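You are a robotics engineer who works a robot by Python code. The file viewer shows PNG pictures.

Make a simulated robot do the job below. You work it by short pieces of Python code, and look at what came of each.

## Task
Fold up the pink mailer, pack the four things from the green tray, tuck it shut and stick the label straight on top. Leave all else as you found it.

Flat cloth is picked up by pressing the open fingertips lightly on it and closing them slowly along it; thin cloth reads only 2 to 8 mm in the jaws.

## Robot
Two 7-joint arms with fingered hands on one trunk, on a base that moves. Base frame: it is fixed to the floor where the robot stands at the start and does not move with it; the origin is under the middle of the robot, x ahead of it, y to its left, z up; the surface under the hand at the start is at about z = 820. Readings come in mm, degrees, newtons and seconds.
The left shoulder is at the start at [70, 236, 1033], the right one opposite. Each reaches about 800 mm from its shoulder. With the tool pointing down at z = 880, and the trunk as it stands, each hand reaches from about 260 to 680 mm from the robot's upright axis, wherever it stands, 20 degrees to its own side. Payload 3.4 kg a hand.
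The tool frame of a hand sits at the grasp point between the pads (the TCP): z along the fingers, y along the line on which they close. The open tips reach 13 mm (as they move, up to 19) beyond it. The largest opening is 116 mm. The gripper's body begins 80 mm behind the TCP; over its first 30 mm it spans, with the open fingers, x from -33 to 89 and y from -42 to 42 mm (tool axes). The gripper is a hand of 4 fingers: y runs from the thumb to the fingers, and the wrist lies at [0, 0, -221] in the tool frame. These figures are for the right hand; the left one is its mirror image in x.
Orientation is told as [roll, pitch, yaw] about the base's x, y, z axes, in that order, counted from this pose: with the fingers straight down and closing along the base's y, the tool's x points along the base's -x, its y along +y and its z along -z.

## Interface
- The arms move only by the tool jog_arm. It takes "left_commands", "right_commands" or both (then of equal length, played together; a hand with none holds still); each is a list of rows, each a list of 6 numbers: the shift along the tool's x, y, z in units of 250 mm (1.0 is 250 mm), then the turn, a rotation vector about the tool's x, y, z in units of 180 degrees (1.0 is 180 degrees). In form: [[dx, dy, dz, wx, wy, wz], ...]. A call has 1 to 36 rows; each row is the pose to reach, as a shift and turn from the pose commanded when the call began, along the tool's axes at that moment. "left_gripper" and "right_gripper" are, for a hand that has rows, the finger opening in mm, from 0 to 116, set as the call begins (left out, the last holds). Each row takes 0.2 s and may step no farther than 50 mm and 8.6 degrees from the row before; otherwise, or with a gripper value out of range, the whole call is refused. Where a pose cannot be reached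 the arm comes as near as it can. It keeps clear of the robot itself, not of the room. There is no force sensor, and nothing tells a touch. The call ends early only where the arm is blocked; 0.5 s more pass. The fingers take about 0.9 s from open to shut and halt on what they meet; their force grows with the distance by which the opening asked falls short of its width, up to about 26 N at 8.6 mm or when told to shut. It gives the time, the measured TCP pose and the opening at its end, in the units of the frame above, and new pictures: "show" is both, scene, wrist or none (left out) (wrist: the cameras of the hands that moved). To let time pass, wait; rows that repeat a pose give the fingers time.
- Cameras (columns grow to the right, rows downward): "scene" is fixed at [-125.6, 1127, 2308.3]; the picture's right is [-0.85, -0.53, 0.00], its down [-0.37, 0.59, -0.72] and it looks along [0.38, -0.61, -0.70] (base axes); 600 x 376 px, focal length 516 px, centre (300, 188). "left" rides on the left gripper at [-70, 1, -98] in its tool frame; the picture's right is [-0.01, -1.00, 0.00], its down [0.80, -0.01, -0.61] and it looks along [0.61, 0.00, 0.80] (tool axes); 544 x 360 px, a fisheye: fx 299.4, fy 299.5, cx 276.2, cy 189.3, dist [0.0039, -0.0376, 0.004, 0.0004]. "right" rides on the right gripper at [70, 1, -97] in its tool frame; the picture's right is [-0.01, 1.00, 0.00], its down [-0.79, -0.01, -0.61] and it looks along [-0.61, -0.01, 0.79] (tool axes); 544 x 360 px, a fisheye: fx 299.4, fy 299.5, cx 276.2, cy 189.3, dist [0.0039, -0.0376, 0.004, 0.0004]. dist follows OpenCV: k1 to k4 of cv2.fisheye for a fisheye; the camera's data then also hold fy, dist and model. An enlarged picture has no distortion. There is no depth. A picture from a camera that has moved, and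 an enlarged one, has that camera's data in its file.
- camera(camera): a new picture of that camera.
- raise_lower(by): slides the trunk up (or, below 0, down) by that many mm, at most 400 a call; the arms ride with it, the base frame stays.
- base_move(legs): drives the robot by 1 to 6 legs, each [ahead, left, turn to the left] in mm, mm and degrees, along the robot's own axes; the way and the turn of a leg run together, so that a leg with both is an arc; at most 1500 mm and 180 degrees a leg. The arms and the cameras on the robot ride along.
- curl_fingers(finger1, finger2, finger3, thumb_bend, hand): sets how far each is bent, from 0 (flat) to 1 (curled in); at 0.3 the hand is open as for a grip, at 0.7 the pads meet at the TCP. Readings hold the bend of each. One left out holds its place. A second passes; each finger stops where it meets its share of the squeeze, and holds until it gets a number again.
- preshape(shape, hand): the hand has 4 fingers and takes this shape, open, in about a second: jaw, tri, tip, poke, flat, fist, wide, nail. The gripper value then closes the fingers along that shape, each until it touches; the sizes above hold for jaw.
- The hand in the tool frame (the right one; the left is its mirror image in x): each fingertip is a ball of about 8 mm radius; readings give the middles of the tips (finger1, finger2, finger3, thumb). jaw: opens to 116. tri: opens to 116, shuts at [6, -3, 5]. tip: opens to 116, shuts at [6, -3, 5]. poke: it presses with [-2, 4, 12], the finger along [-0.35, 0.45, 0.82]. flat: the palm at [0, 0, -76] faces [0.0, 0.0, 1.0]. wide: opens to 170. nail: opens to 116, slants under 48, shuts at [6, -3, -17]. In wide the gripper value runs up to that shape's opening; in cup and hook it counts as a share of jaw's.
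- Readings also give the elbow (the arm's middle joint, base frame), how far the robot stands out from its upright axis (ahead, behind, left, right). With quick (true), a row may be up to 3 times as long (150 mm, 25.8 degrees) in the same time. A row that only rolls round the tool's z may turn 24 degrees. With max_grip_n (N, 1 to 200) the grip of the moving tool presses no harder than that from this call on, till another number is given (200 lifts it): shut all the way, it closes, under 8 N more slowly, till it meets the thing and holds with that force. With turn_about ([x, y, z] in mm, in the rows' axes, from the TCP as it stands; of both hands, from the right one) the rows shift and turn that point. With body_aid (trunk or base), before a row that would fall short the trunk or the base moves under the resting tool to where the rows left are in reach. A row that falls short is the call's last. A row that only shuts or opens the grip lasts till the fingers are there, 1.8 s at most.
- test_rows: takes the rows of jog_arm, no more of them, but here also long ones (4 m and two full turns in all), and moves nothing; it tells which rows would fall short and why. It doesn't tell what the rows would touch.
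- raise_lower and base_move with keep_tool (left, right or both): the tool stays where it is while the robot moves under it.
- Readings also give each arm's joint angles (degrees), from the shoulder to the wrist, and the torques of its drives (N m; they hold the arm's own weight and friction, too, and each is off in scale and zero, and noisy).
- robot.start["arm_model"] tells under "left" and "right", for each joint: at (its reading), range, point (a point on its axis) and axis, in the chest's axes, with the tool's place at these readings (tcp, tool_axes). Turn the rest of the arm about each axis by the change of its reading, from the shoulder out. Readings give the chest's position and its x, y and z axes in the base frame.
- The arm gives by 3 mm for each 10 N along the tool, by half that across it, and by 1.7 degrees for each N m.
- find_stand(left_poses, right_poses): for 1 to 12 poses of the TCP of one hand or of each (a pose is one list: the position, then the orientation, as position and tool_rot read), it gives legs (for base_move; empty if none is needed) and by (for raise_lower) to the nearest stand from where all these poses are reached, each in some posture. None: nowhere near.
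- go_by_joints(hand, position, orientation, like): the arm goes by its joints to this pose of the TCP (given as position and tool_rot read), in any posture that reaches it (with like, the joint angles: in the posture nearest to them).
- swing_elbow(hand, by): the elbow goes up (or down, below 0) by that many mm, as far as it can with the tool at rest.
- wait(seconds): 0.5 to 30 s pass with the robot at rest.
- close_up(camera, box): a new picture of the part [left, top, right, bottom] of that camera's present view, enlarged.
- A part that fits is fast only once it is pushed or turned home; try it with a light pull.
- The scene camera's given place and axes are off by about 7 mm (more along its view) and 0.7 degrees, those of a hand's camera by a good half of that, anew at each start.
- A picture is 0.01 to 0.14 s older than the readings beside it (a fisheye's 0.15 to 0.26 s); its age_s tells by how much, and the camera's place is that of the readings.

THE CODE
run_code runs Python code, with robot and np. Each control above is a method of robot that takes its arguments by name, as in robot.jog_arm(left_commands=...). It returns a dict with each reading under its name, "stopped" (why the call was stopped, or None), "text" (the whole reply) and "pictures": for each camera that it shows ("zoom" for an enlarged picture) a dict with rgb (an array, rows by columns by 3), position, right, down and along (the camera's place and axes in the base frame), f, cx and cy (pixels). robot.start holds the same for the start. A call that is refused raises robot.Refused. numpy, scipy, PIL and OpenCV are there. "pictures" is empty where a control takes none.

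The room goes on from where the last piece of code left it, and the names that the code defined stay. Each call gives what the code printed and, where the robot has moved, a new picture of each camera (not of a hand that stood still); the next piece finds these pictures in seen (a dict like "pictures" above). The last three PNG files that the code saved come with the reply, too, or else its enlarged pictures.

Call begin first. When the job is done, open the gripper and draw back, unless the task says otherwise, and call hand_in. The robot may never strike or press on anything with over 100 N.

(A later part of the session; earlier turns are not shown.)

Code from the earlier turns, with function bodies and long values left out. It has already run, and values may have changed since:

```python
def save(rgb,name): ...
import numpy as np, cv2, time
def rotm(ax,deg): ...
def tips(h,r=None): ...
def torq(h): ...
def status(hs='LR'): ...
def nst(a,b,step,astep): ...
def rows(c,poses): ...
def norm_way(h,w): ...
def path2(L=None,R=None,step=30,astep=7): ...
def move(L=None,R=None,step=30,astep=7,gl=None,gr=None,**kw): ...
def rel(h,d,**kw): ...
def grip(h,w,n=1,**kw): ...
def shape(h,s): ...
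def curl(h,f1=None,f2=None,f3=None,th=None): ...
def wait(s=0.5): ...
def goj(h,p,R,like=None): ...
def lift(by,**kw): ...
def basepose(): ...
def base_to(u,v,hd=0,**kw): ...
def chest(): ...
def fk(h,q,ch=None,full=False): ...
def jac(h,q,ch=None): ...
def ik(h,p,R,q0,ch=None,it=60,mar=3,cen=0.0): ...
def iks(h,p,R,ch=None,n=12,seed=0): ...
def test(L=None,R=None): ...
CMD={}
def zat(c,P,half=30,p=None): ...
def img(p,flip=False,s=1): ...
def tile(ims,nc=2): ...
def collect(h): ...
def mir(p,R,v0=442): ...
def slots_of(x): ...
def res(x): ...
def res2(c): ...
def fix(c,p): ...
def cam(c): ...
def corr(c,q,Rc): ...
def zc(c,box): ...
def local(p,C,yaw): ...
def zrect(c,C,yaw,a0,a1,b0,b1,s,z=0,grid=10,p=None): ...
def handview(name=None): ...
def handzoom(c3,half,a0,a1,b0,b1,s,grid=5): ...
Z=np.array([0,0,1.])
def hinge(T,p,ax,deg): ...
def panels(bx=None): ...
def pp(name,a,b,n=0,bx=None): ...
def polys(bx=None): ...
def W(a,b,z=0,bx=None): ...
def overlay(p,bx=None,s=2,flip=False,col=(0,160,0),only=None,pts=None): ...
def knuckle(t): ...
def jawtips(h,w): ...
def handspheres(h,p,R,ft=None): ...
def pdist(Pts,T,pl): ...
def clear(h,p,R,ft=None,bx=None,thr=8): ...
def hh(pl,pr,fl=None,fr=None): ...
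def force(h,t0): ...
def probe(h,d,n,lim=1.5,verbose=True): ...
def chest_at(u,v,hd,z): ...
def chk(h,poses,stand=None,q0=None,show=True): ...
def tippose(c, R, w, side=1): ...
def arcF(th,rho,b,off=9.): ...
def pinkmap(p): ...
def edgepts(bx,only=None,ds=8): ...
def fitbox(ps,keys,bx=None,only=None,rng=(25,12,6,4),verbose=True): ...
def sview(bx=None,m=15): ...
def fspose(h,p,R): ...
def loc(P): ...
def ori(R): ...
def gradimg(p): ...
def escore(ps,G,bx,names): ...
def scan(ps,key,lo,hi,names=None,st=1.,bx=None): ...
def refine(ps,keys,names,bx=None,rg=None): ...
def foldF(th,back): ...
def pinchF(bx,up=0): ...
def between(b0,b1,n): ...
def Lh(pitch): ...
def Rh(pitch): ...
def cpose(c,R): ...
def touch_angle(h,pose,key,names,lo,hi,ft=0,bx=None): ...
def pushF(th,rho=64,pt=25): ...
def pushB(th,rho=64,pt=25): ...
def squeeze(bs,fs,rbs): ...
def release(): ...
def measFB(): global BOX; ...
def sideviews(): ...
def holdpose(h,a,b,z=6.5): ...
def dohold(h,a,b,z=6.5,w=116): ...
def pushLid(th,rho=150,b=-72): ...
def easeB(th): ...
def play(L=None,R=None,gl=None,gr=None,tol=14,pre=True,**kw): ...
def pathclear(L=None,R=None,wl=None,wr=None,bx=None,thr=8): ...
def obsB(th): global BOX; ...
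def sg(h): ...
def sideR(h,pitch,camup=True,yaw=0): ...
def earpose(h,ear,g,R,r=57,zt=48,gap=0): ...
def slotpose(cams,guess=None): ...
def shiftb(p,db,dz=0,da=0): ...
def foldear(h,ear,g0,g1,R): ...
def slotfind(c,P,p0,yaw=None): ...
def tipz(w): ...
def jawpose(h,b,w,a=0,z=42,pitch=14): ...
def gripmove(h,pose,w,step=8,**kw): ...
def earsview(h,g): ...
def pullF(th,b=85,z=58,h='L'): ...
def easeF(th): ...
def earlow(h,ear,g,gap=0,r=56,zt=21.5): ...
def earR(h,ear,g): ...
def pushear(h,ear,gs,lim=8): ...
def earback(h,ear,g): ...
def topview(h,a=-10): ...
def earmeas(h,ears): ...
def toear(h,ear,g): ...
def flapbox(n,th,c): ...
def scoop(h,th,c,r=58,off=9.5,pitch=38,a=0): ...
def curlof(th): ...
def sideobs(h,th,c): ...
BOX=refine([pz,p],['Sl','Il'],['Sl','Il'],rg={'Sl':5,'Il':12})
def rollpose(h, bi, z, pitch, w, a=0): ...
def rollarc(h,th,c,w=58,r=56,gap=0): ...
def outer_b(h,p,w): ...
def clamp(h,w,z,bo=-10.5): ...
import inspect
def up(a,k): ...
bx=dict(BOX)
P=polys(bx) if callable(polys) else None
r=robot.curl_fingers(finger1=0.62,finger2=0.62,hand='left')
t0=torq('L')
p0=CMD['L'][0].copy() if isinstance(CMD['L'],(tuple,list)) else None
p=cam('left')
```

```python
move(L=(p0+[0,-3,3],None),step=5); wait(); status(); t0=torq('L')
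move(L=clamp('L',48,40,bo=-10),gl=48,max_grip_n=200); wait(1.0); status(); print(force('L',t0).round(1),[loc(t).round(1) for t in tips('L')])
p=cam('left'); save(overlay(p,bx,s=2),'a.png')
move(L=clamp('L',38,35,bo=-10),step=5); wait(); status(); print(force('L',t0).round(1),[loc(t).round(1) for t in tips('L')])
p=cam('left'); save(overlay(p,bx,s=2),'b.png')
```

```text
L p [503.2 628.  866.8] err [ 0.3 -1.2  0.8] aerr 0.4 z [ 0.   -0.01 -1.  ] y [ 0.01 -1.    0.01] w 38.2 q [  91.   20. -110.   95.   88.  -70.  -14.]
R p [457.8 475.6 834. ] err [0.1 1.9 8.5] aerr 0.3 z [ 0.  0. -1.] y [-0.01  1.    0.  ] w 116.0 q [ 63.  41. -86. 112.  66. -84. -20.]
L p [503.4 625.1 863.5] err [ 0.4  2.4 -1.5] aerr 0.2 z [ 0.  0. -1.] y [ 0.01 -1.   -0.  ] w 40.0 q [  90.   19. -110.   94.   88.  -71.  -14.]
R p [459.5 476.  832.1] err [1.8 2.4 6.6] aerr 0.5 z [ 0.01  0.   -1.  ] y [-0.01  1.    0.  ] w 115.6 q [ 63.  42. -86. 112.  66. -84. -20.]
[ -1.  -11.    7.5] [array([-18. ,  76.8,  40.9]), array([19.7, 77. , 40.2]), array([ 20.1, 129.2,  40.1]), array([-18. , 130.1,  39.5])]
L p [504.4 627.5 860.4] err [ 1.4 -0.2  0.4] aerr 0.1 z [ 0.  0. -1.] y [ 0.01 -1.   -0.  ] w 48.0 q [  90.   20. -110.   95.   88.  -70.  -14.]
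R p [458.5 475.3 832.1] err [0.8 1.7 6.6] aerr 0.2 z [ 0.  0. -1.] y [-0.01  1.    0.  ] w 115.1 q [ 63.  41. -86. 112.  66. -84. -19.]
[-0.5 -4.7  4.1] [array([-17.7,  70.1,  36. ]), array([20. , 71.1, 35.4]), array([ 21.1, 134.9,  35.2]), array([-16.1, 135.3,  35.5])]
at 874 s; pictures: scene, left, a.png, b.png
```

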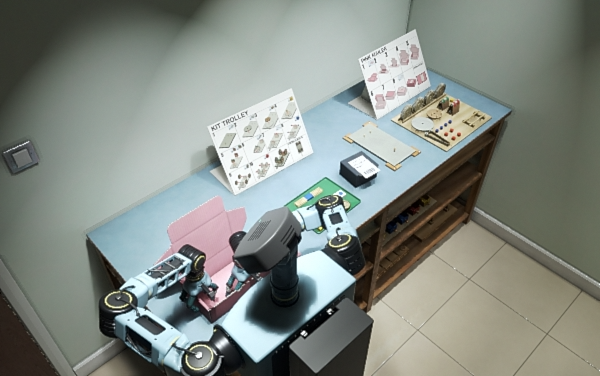

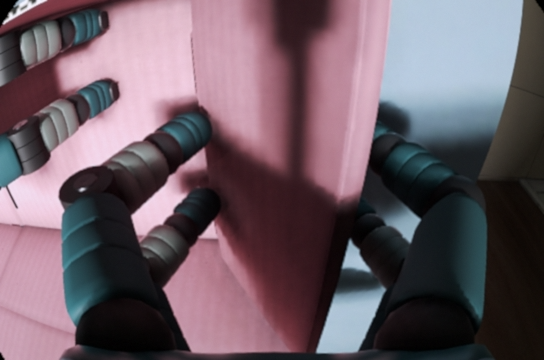

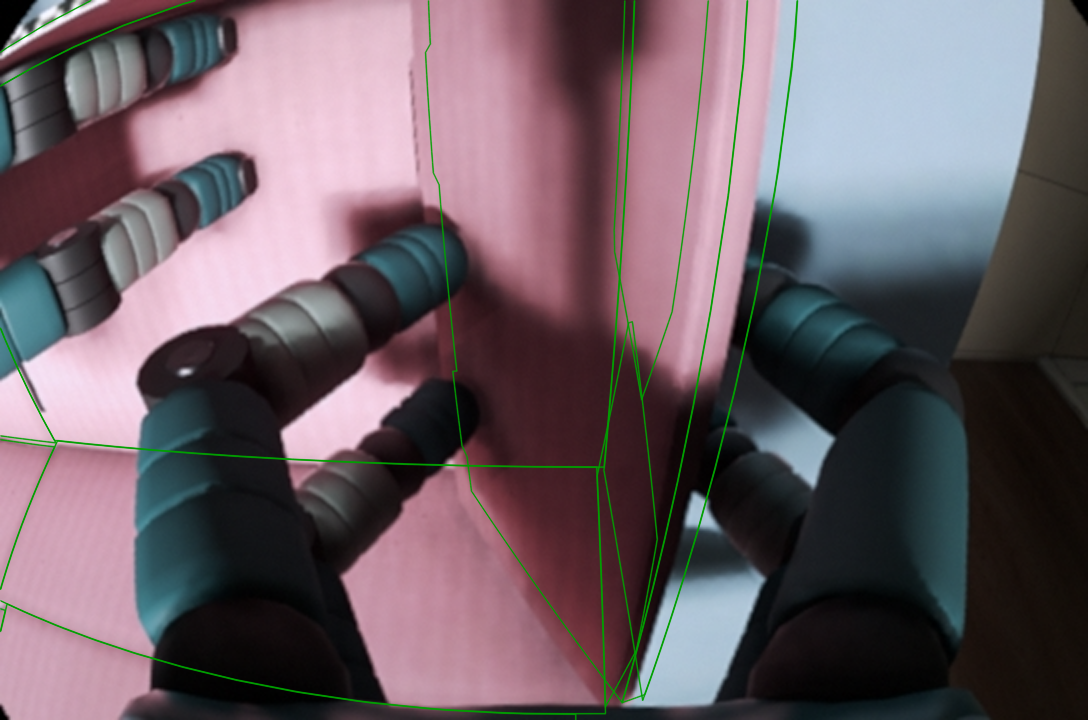

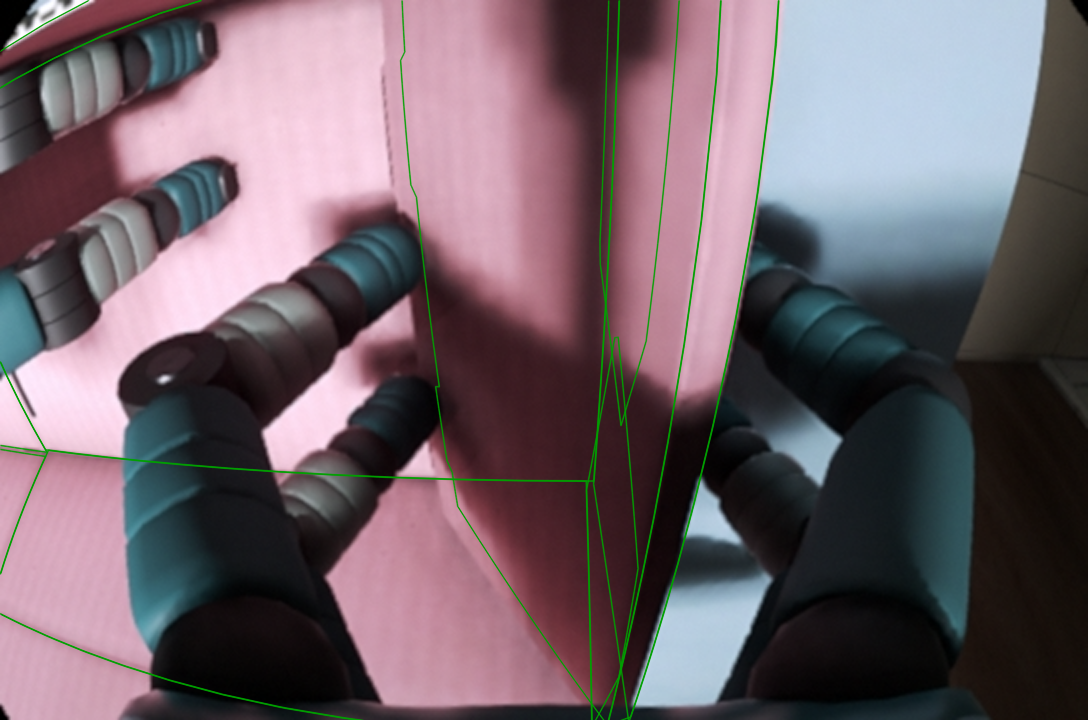

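```python
t0=torq('L')
r=move(L=clamp('L',34,35,bo=-9),gl=34,step=4); wait(1.0); status(); print(force('L',t0).round(1),[loc(t).round(1) for t in tips('L')])
p=cam('left'); save(overlay(p,bx,s=2),'a.png')
print(robot.wait(seconds=0.5)['left_bend'])
```

```text
L p [502.8 630.2 860.6] err [-0.2  1.5  0.6] aerr 0.1 z [ 0.  0. -1.] y [ 0.01 -1.   -0.  ] w 33.7 q [  90.   20. -110.   95.   88.  -70.  -14.]
R p [458.5 475.3 832.2] err [0.8 1.7 6.7] aerr 0.2 z [ 0.  0. -1.] y [-0.01  1.    0.  ] w 115.7 q [ 63.  41. -86. 112.  66. -84. -19.]
[ 0.3 -2.1 -1.1] [array([-19. ,  80.3,  36.6]), array([18.7, 80. , 37.3]), array([ 18.1, 131. ,  37.1]), array([-18.5, 130.6,  35.5])]
[0.59, 0.59, 0.6, 0.59]
at 877 s; pictures: scene, left, a.png
```

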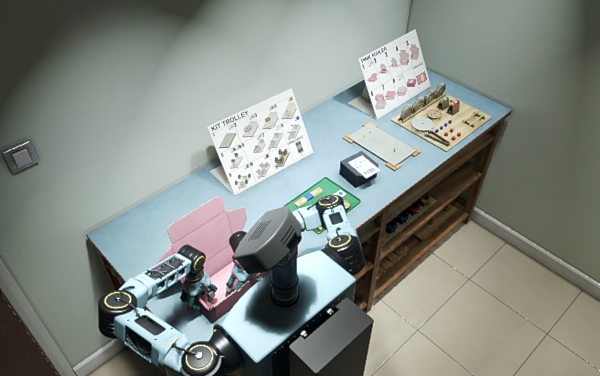

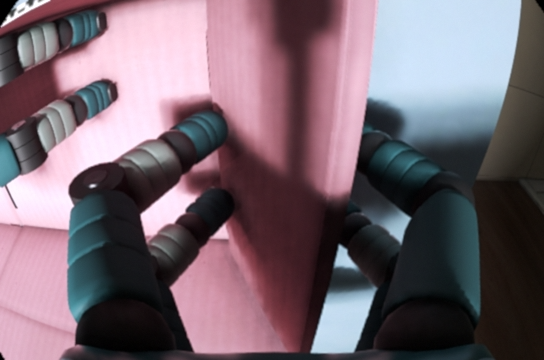

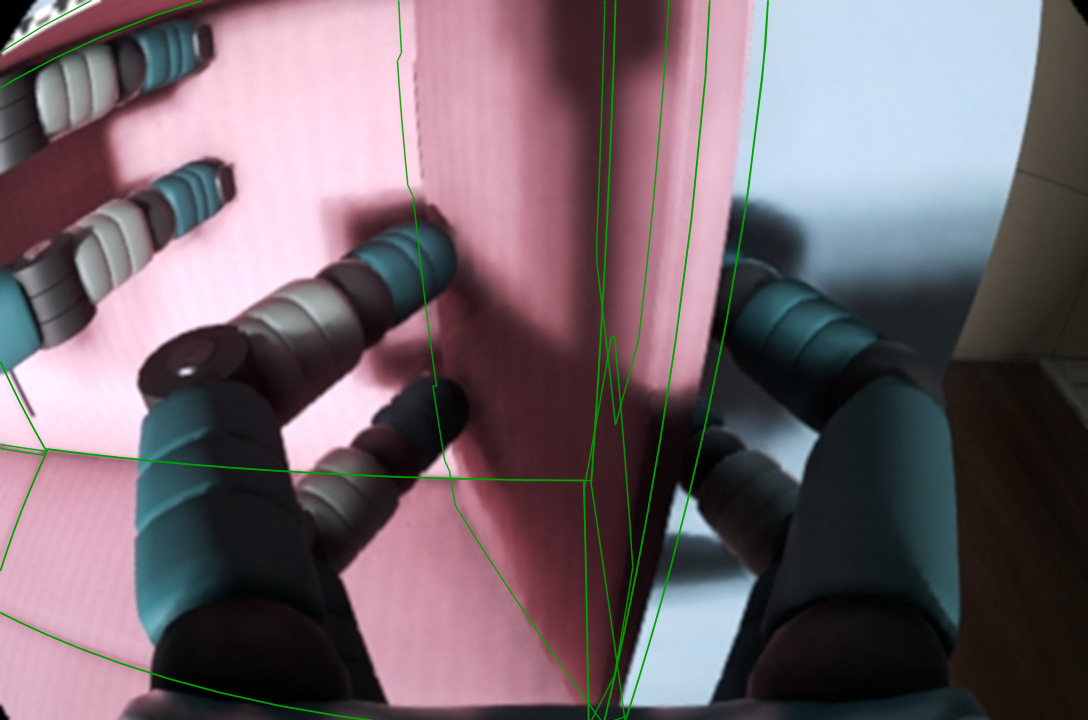

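```python
for w,z in [(26,33),(18,31)]:
    r=move(L=clamp('L',w,z,bo=-9),gl=w,step=4); wait(0.7); status(); print(force('L',t0).round(1),[loc(t).round(1) for t in tips('L')])
    if abs(robot.wait(seconds=0.5)['left_gripper_width']-w)>3: break
p=cam('left'); save(overlay(p,bx,s=2),'a.png')
```

```text
L p [504.5 634.4 857. ] err [ 1.6  1.7 -1. ] aerr 0.1 z [ 0.  0. -1.] y [ 0.01 -1.   -0.  ] w 28.7 q [  90.   21. -110.   95.   87.  -70.  -14.]
R p [457.8 475.8 833.8] err [0.1 2.1 8.3] aerr 0.3 z [ 0.01  0.   -1.  ] y [-0.01  1.    0.  ] w 116.1 q [ 63.  41. -86. 112.  65. -84. -19.]
[ 0.8 -4.2 -3.2] [array([-17.4,  89.9,  34. ]), array([20.8, 90.5, 33.8]), array([ 20.1, 129.4,  33.1]), array([-16. , 130. ,  34.4])]
L p [504.  637.1 855. ] err [ 1.1  0.5 -1. ] aerr 0.4 z [ 0.01  0.   -1.  ] y [ 0.01 -1.   -0.  ] w 21.5 q [  90.   21. -110.   96.   87.  -70.  -14.]
R p [458.6 474.7 833.2] err [0.9 1.1 7.7] aerr 0.3 z [ 0.01  0.   -1.  ] y [-0.01  1.    0.  ] w 116.0 q [ 63.  42. -86. 112.  66. -84. -20.]
[-0.3 -7.6 -6. ] [array([-17.5,  97.8,  31.6]), array([19.8, 98. , 31.5]), array([ 20.5, 127.2,  31.6]), array([-17.7, 127.4,  32.7])]
at 882 s; pictures: scene, left, a.png
```

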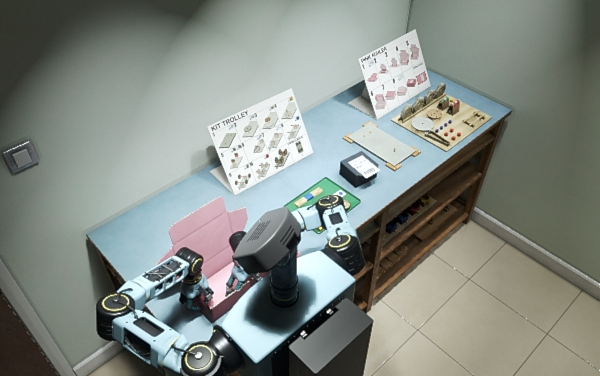

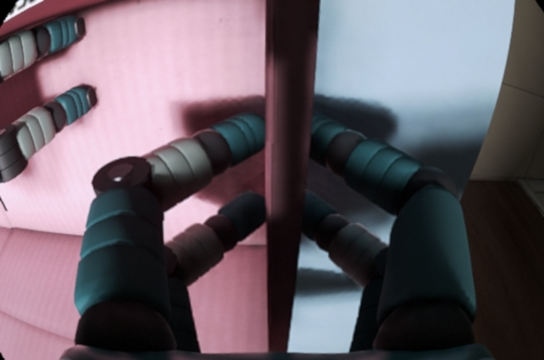

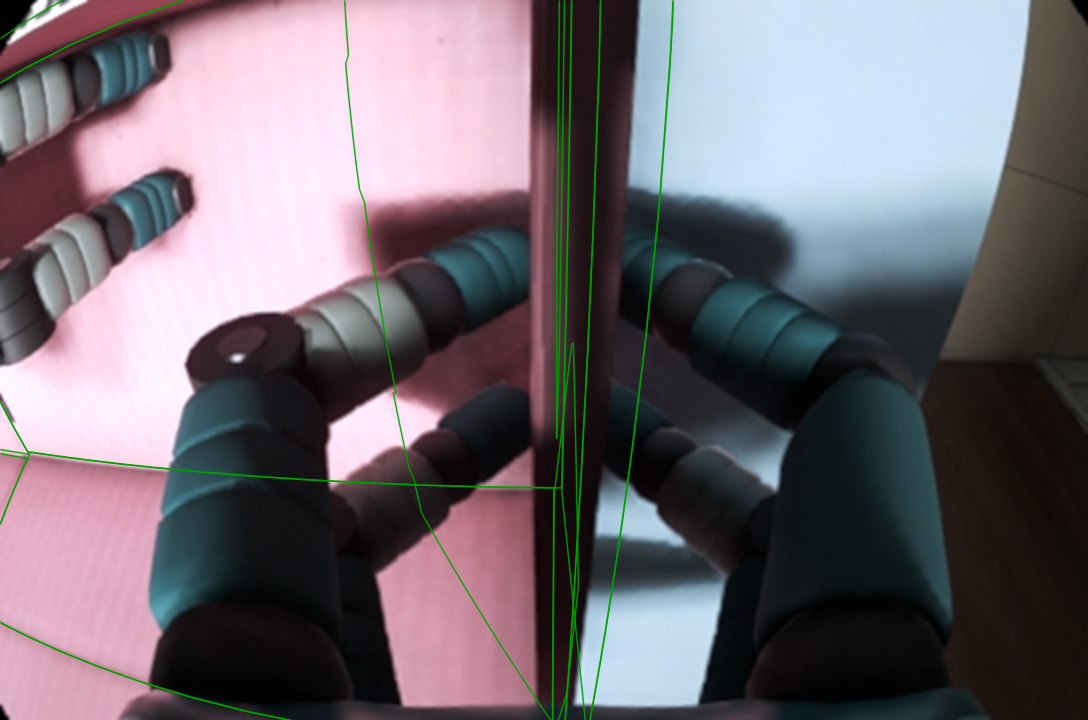

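```python
R=CMD['L'][1]
move(L=(W(0,116.5,33),R),gl=0,step=3); wait(1.0); status(); print(force('L',t0).round(1),[loc(t).round(1) for t in tips('L')])
p=cam('left'); save(img(p,s=2),'a.png')
grip('L',30,2); wait(1.0); status(); print([loc(t).round(1) for t in tips('L')])
p=cam('left'); save(img(p,s=2),'b.png')
```

```text
L p [504.6 640.7 854. ] err [1.7 0.  1. ] aerr 0.3 z [ 0.01  0.   -1.  ] y [ 0.01 -1.   -0.  ] w 19.0 q [  89.   22. -111.   96.   87.  -69.  -14.]
R p [458.5 474.5 833.1] err [0.8 0.9 7.6] aerr 0.1 z [ 0.  0. -1.] y [-0.01  1.   -0.  ] w 115.5 q [ 63.  41. -86. 112.  66. -84. -20.]
[ 1.2 -1.2 -8.8] [array([-17.7, 108.3,  33.7]), array([ 20.2, 107.4,  32.8]), array([ 20.4, 126.7,  33.5]), array([-17.2, 126.3,  33.2])]
L p [505.2 640.7 851.6] err [ 2.3 -0.  -1.4] aerr 0.2 z [ 0.  0. -1.] y [ 0.01 -1.   -0.  ] w 27.0 q [  89.   22. -111.   96.   87.  -69.  -15.]
R p [458.5 474.9 832.9] err [0.8 1.3 7.4] aerr 0.4 z [ 0.01  0.   -1.  ] y [-0.01  1.    0.  ] w 115.6 q [ 63.  41. -86. 112.  66. -84. -19.]
[array([-17.1, 101.9,  30.8]), array([ 21.5, 102.5,  30. ]), array([ 21.2, 131.3,  29.7]), array([-16.7, 131.2,  30.4])]
at 887 s; pictures: scene, left, a.png, b.png
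```

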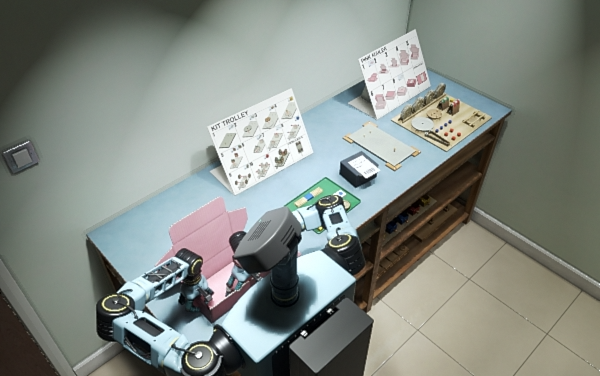

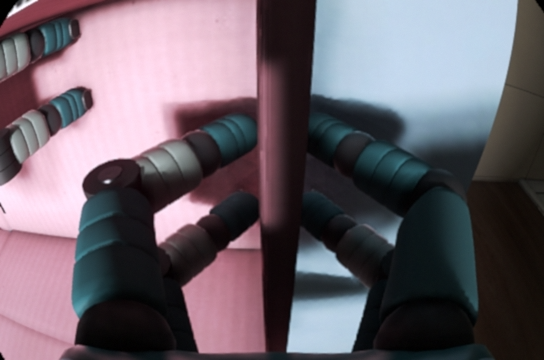

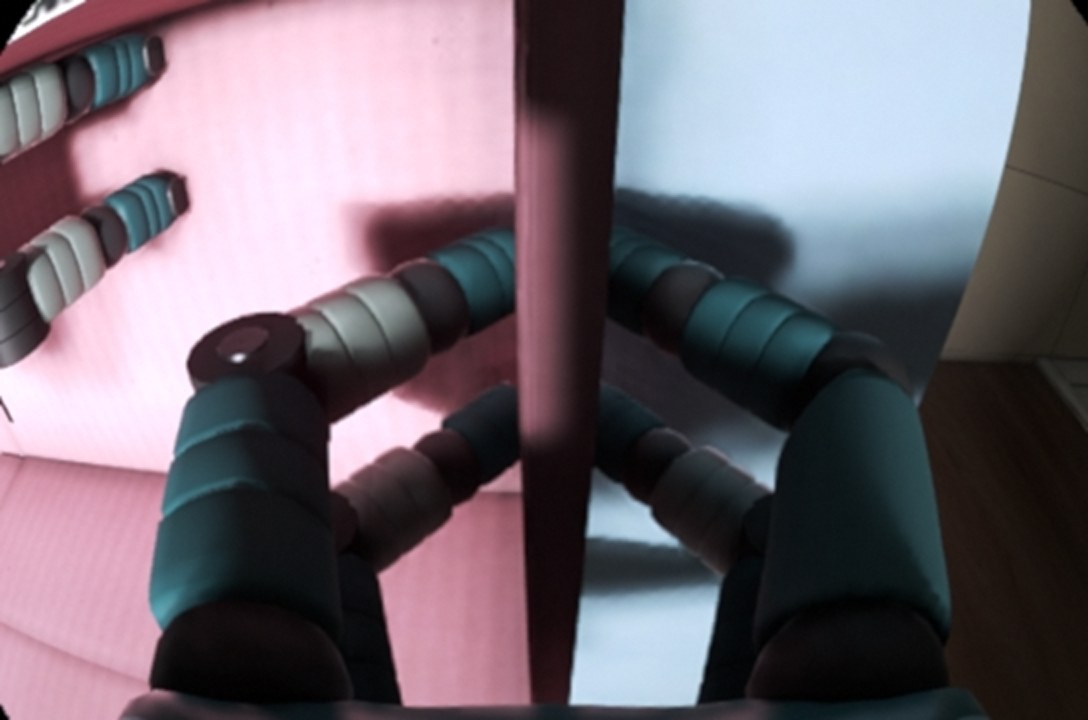

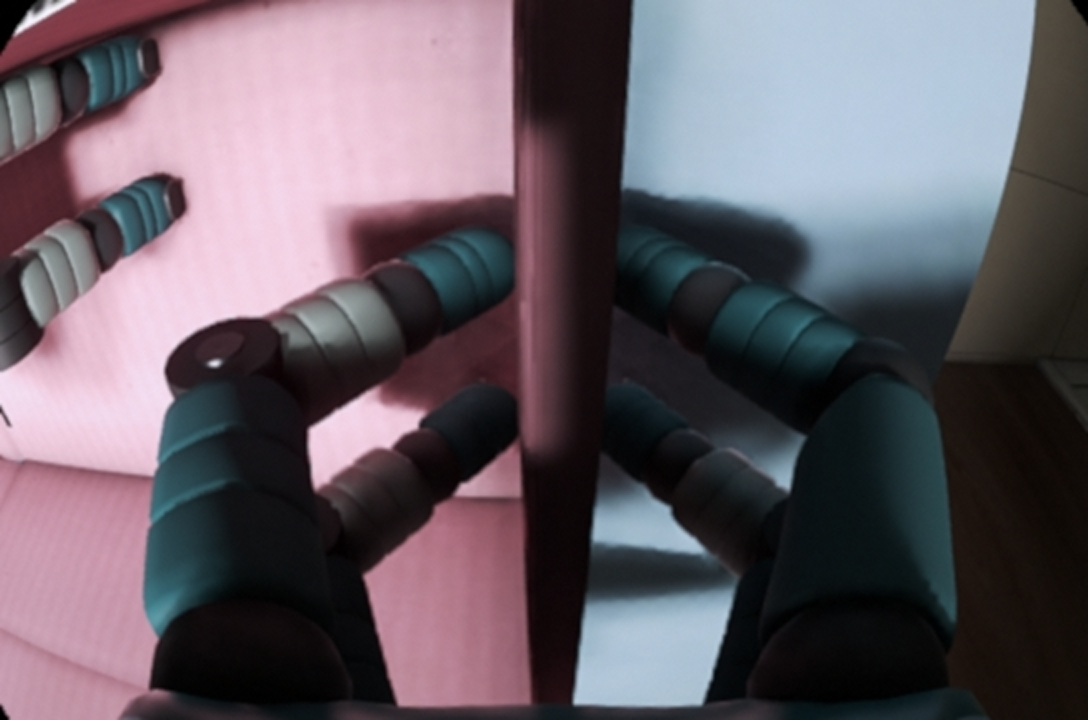

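```python
grip('L',64,2); wait(0.5); status(); print([loc(t).round(1) for t in tips('L')])
p=cam('left'); save(img(p,s=2),'a.png')
move(L=(W(0,116.5,115),R),step=20); 
move(L=(W(-10,85,150),R),step=20); wait()
bx=dict(BOX); bx.update(Sl=90,Ml=90,Il=90,eBl=90)
p=cam('left'); save(overlay(p,bx,s=2),'b.png'); pz=sview(bx); save(overlay(pz,bx,s=2),'c.png')
```

```text
L p [505.1 640.9 851.5] err [ 2.3  0.2 -1.5] aerr 0.2 z [ 0.  0. -1.] y [ 0.01 -1.   -0.  ] w 63.6 q [  89.   22. -111.   96.   87.  -69.  -15.]
R p [458.5 475.  832.7] err [0.8 1.4 7.2] aerr 0.4 z [ 0.01  0.   -1.  ] y [-0.01  1.    0.  ] w 113.9 q [ 63.  41. -86. 112.  65. -84. -19.]
[array([-16.4,  76.4,  26.8]), array([20.9, 75.7, 26.3]), array([ 21. , 156.3,  27.9]), array([-17. , 156.3,  26.1])]
at 892 s; pictures: scene, left, a.png, b.png, c.png
```

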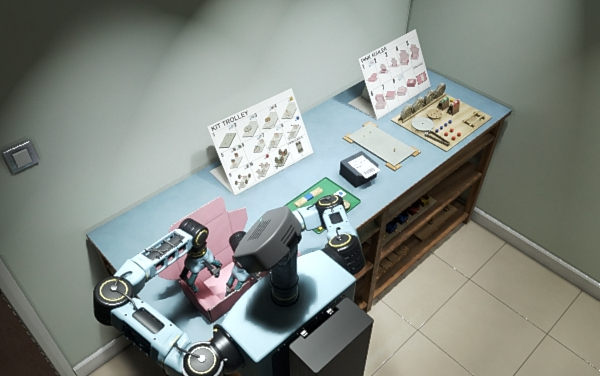

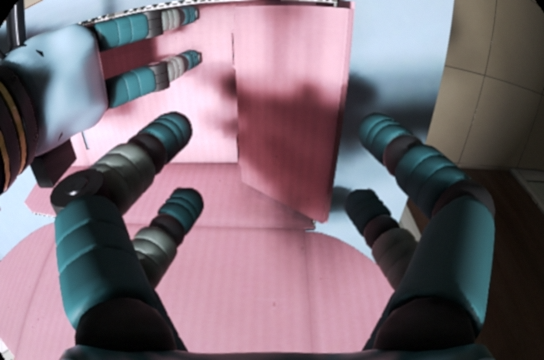

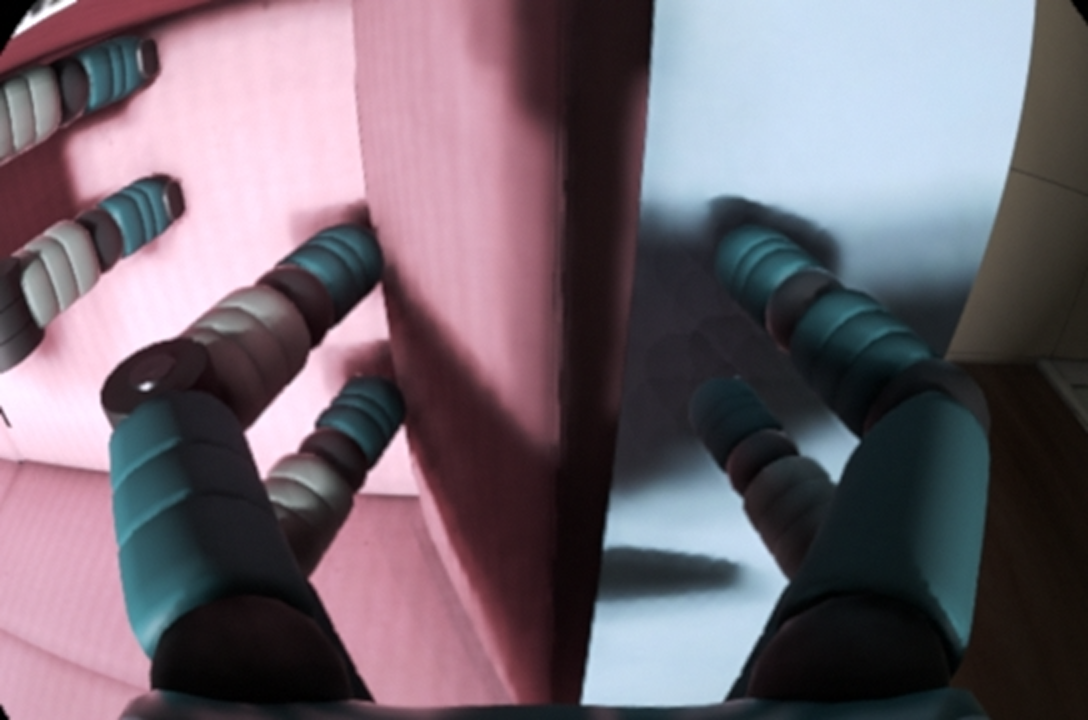

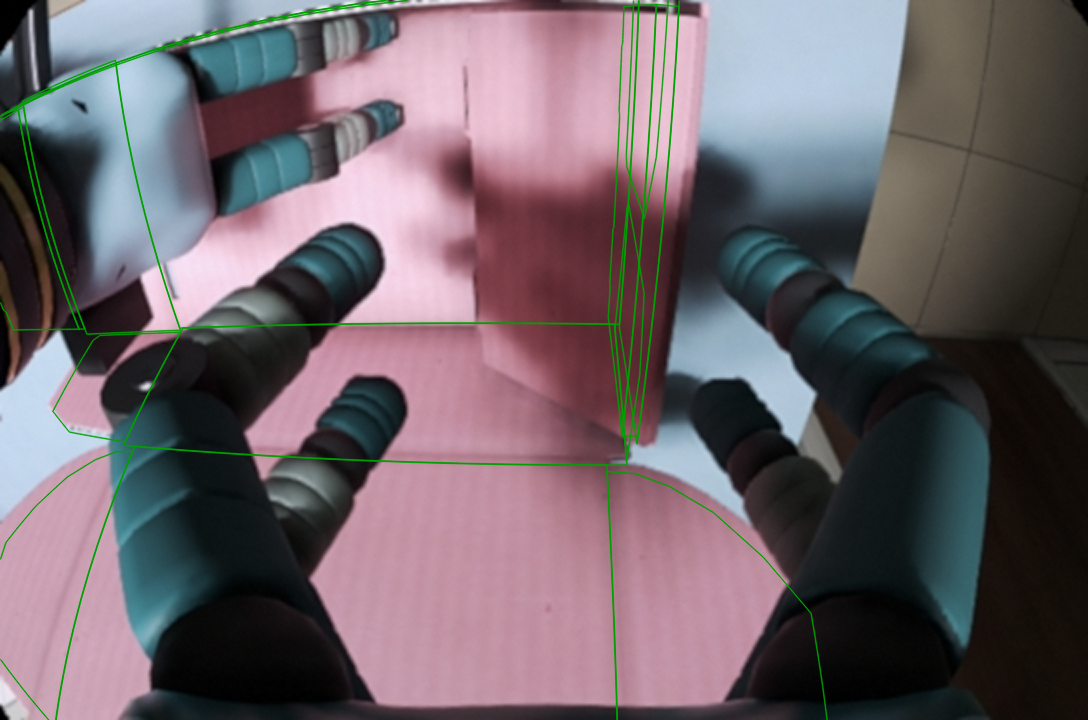

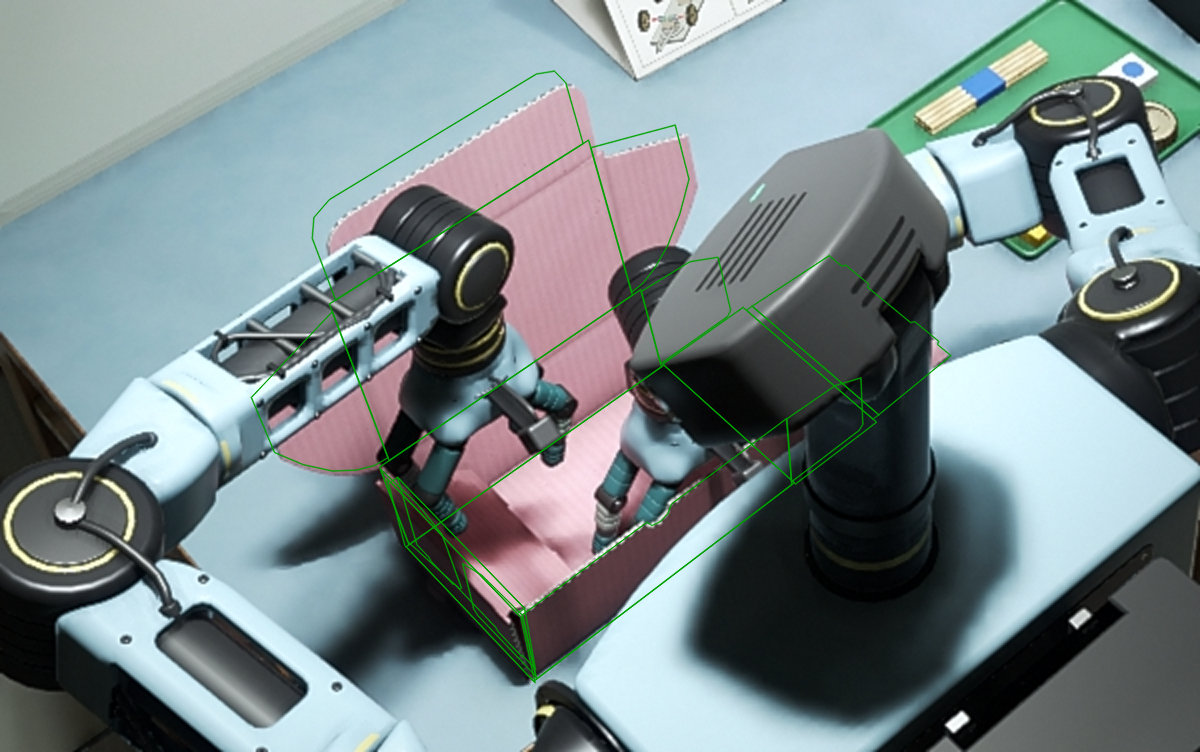

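```python
move(L=(W(-75,118,135),R),gl=80,step=20); wait()
p=cam('left'); save(overlay(p,bx,s=2),'a.png')
z1=zat('left',W(-74,120,82),half=30,p=p); save(img(z1,s=1.5),'b.png')
s=zat('scene',W(-74,110,60),half=16); save(img(s,s=1.5),'c.png'); print(p['position'],loc(p['position']))
```

```text
[ 361.06696494  644.24295827 1050.00874036] [-141.75425101  121.62894881  230.00874036]
at 894 s; pictures: scene, left, a.png, b.png, c.png
```

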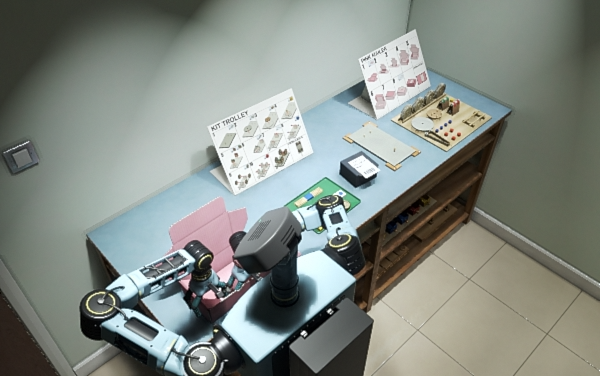

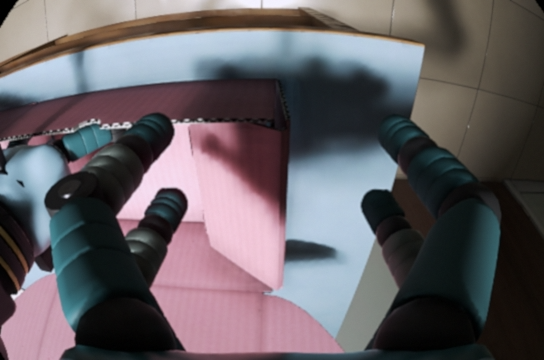

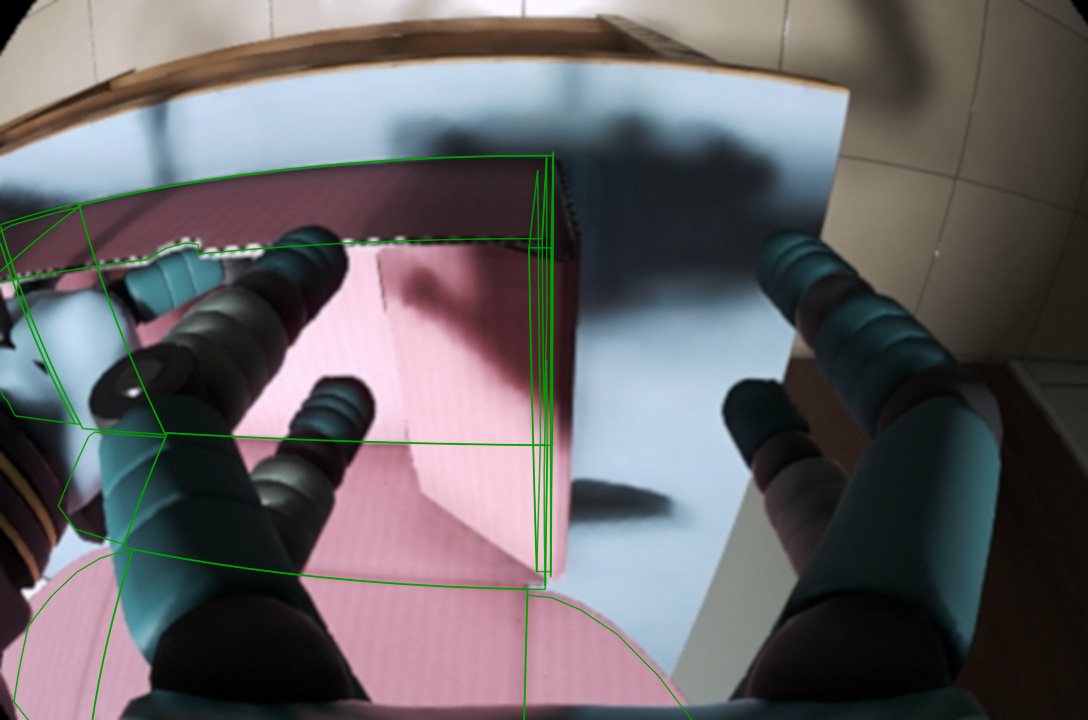

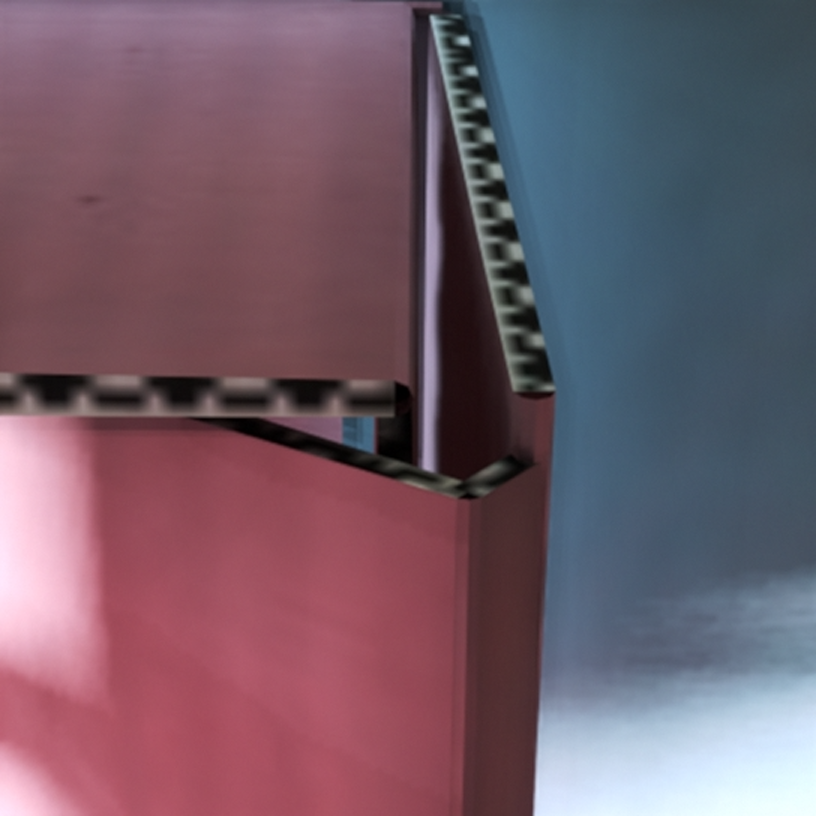

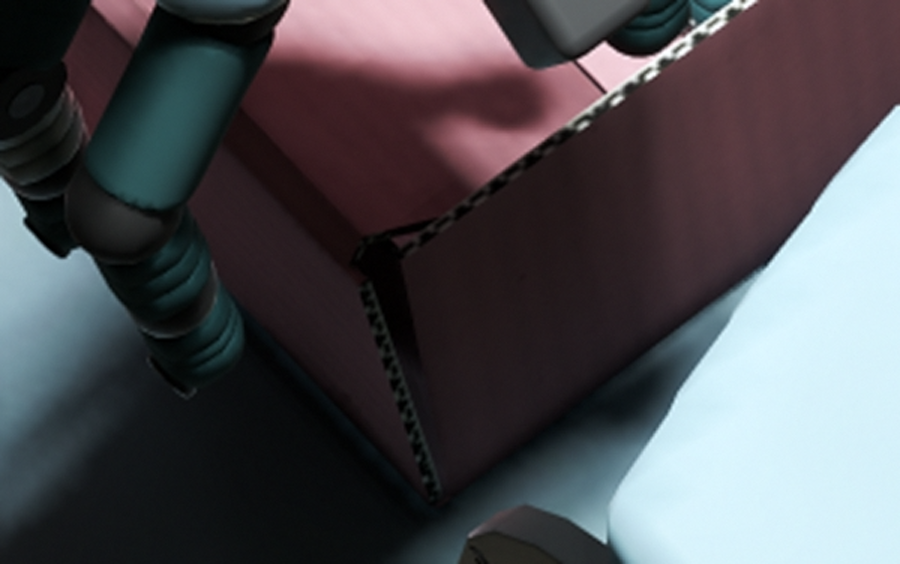

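```python
def clamp2(h,w,zo,tilt,b=130,a=0):
    R=sideR(h,90-tilt,False,yaw=BOX['yaw']*sg(h)); inward=rotm(Z,BOX['yaw'])@np.array([0,-sg(h),0.]); side=1 if R[:,1]@inward>0 else -1
    return tippose(W(a,sg(h)*b,zo),R,w,-side)
seq=[clamp2('L',64,105,26,142),clamp2('L',64,38,26,142),clamp2('L',46,36,26),clamp2('L',26,32,20),clamp2('L',6,30,20),clamp2('L',6,34,-4)]
for q in seq: print(loc(q[0]).round(1),q[1][:,2].round(2),q[1][:,1].round(2))
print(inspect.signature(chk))
move(L=(W(-20,118,140),R),gl=64,step=25)
move(L=seq[0],step=20); move(L=seq[1],step=12); wait(); status()
t0=torq('L')
p=cam('left'); save(img(p,s=2),'a.png')
```

```text
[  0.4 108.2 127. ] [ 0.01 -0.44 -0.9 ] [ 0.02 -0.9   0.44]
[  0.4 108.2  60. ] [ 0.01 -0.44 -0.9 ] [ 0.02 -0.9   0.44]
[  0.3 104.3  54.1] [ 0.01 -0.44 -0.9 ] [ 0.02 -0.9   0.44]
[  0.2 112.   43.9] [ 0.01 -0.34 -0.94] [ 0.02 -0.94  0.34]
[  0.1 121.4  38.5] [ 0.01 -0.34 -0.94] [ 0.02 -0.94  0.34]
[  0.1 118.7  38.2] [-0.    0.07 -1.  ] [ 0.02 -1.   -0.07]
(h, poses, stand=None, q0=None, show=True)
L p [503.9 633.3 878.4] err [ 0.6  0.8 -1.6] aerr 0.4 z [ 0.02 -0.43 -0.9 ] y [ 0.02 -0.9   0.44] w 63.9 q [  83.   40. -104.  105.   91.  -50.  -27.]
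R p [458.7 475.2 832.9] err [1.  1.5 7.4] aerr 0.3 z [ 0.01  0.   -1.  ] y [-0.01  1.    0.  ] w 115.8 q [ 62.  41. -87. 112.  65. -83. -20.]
at 899 s; pictures: scene, left, a.png
```

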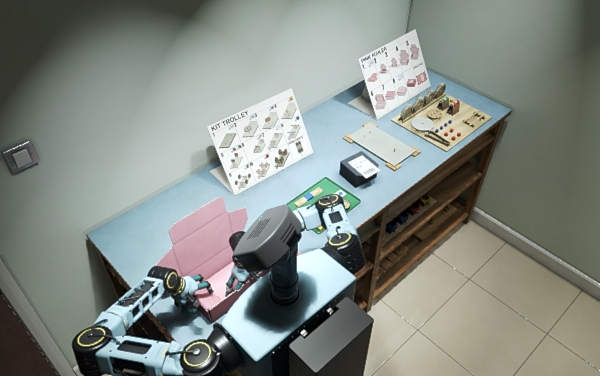

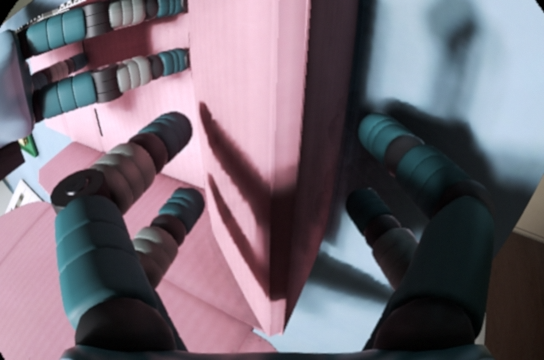

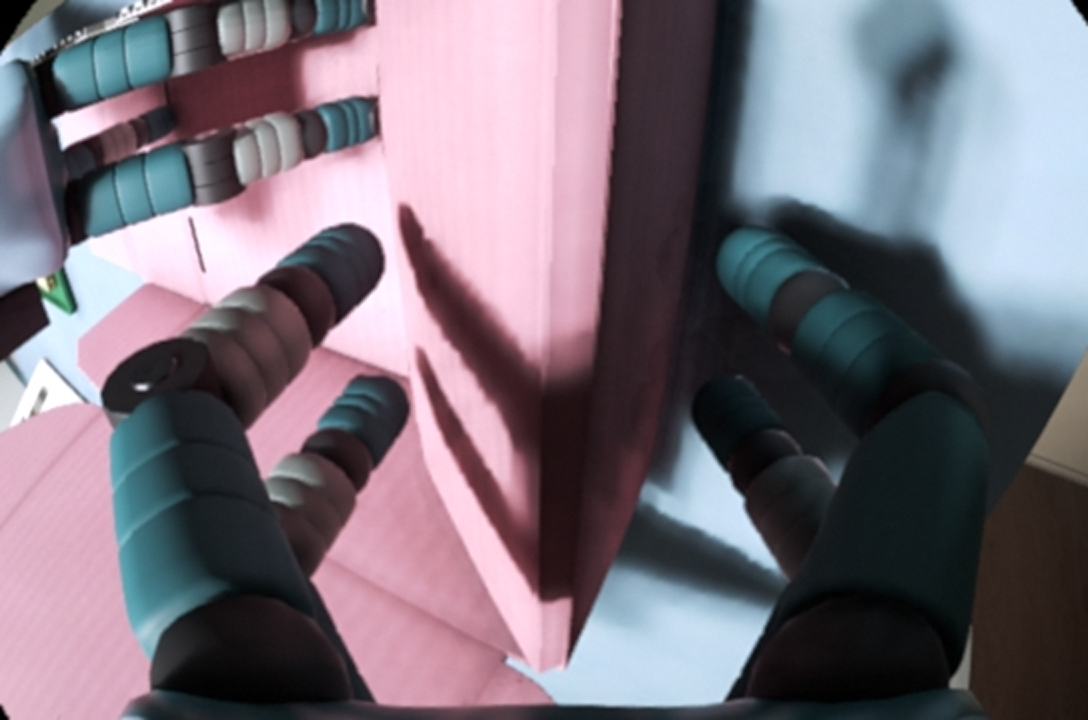

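```python
ims=[]
def prof(h='L'):
    s=zat('scene',W(-74,sg(h)*116,76),half=8); return img(s,s=1)
for w,zo,ti,b in [(52,36,26,134),(42,35,24,131),(32,33,22,130),(22,31,20,130),(12,30,20,130)]:
    move(L=clamp2('L',w,zo,ti,b),gl=w,step=4); wait(0.7)
    T=[loc(t) for t in tips('L')]; print(w,force('L',t0).round(1),((T[0]+T[1])/2).round(1),((T[2]+T[3])/2).round(1))
    ims.append(prof())
status(); save(tile(ims,2),'a.png'); p=cam('left'); save(img(p,s=2),'b.png')
```

```text
52 [ 0.1 -0.8 -0.6] [ 1.  73.9 63.4] [  0.1 135.6  34.1]
42 [ 1.5 -4.3 -2.6] [ 1.6 85.8 56.1] [  1.5 129.4  36.4]
32 [-0.3 -0.7 -1.6] [ 2.9 88.1 49.8] [  2.2 129.   32.4]
22 [ 1.5 -3.  -4.8] [ 1.5 97.9 44.2] [  0.9 130.5  32. ]
12 [-2.4  6.6  0.5] [  0.8 108.2  40. ] [  0.6 127.6  34. ]
L p [503.5 642.5 858.9] err [ 0.5 -0.3 -0.6] aerr 0.5 z [ 0.01 -0.34 -0.94] y [ 0.02 -0.94  0.34] w 18.2 q [  84.   37. -107.  103.   88.  -53.  -24.]
R p [458.7 474.7 833.2] err [1.  1.  7.7] aerr 0.3 z [ 0.  0. -1.] y [-0.01  1.    0.  ] w 114.9 q [ 62.  41. -87. 112.  65. -84. -20.]
at 908 s; pictures: scene, left, a.png, b.png
```

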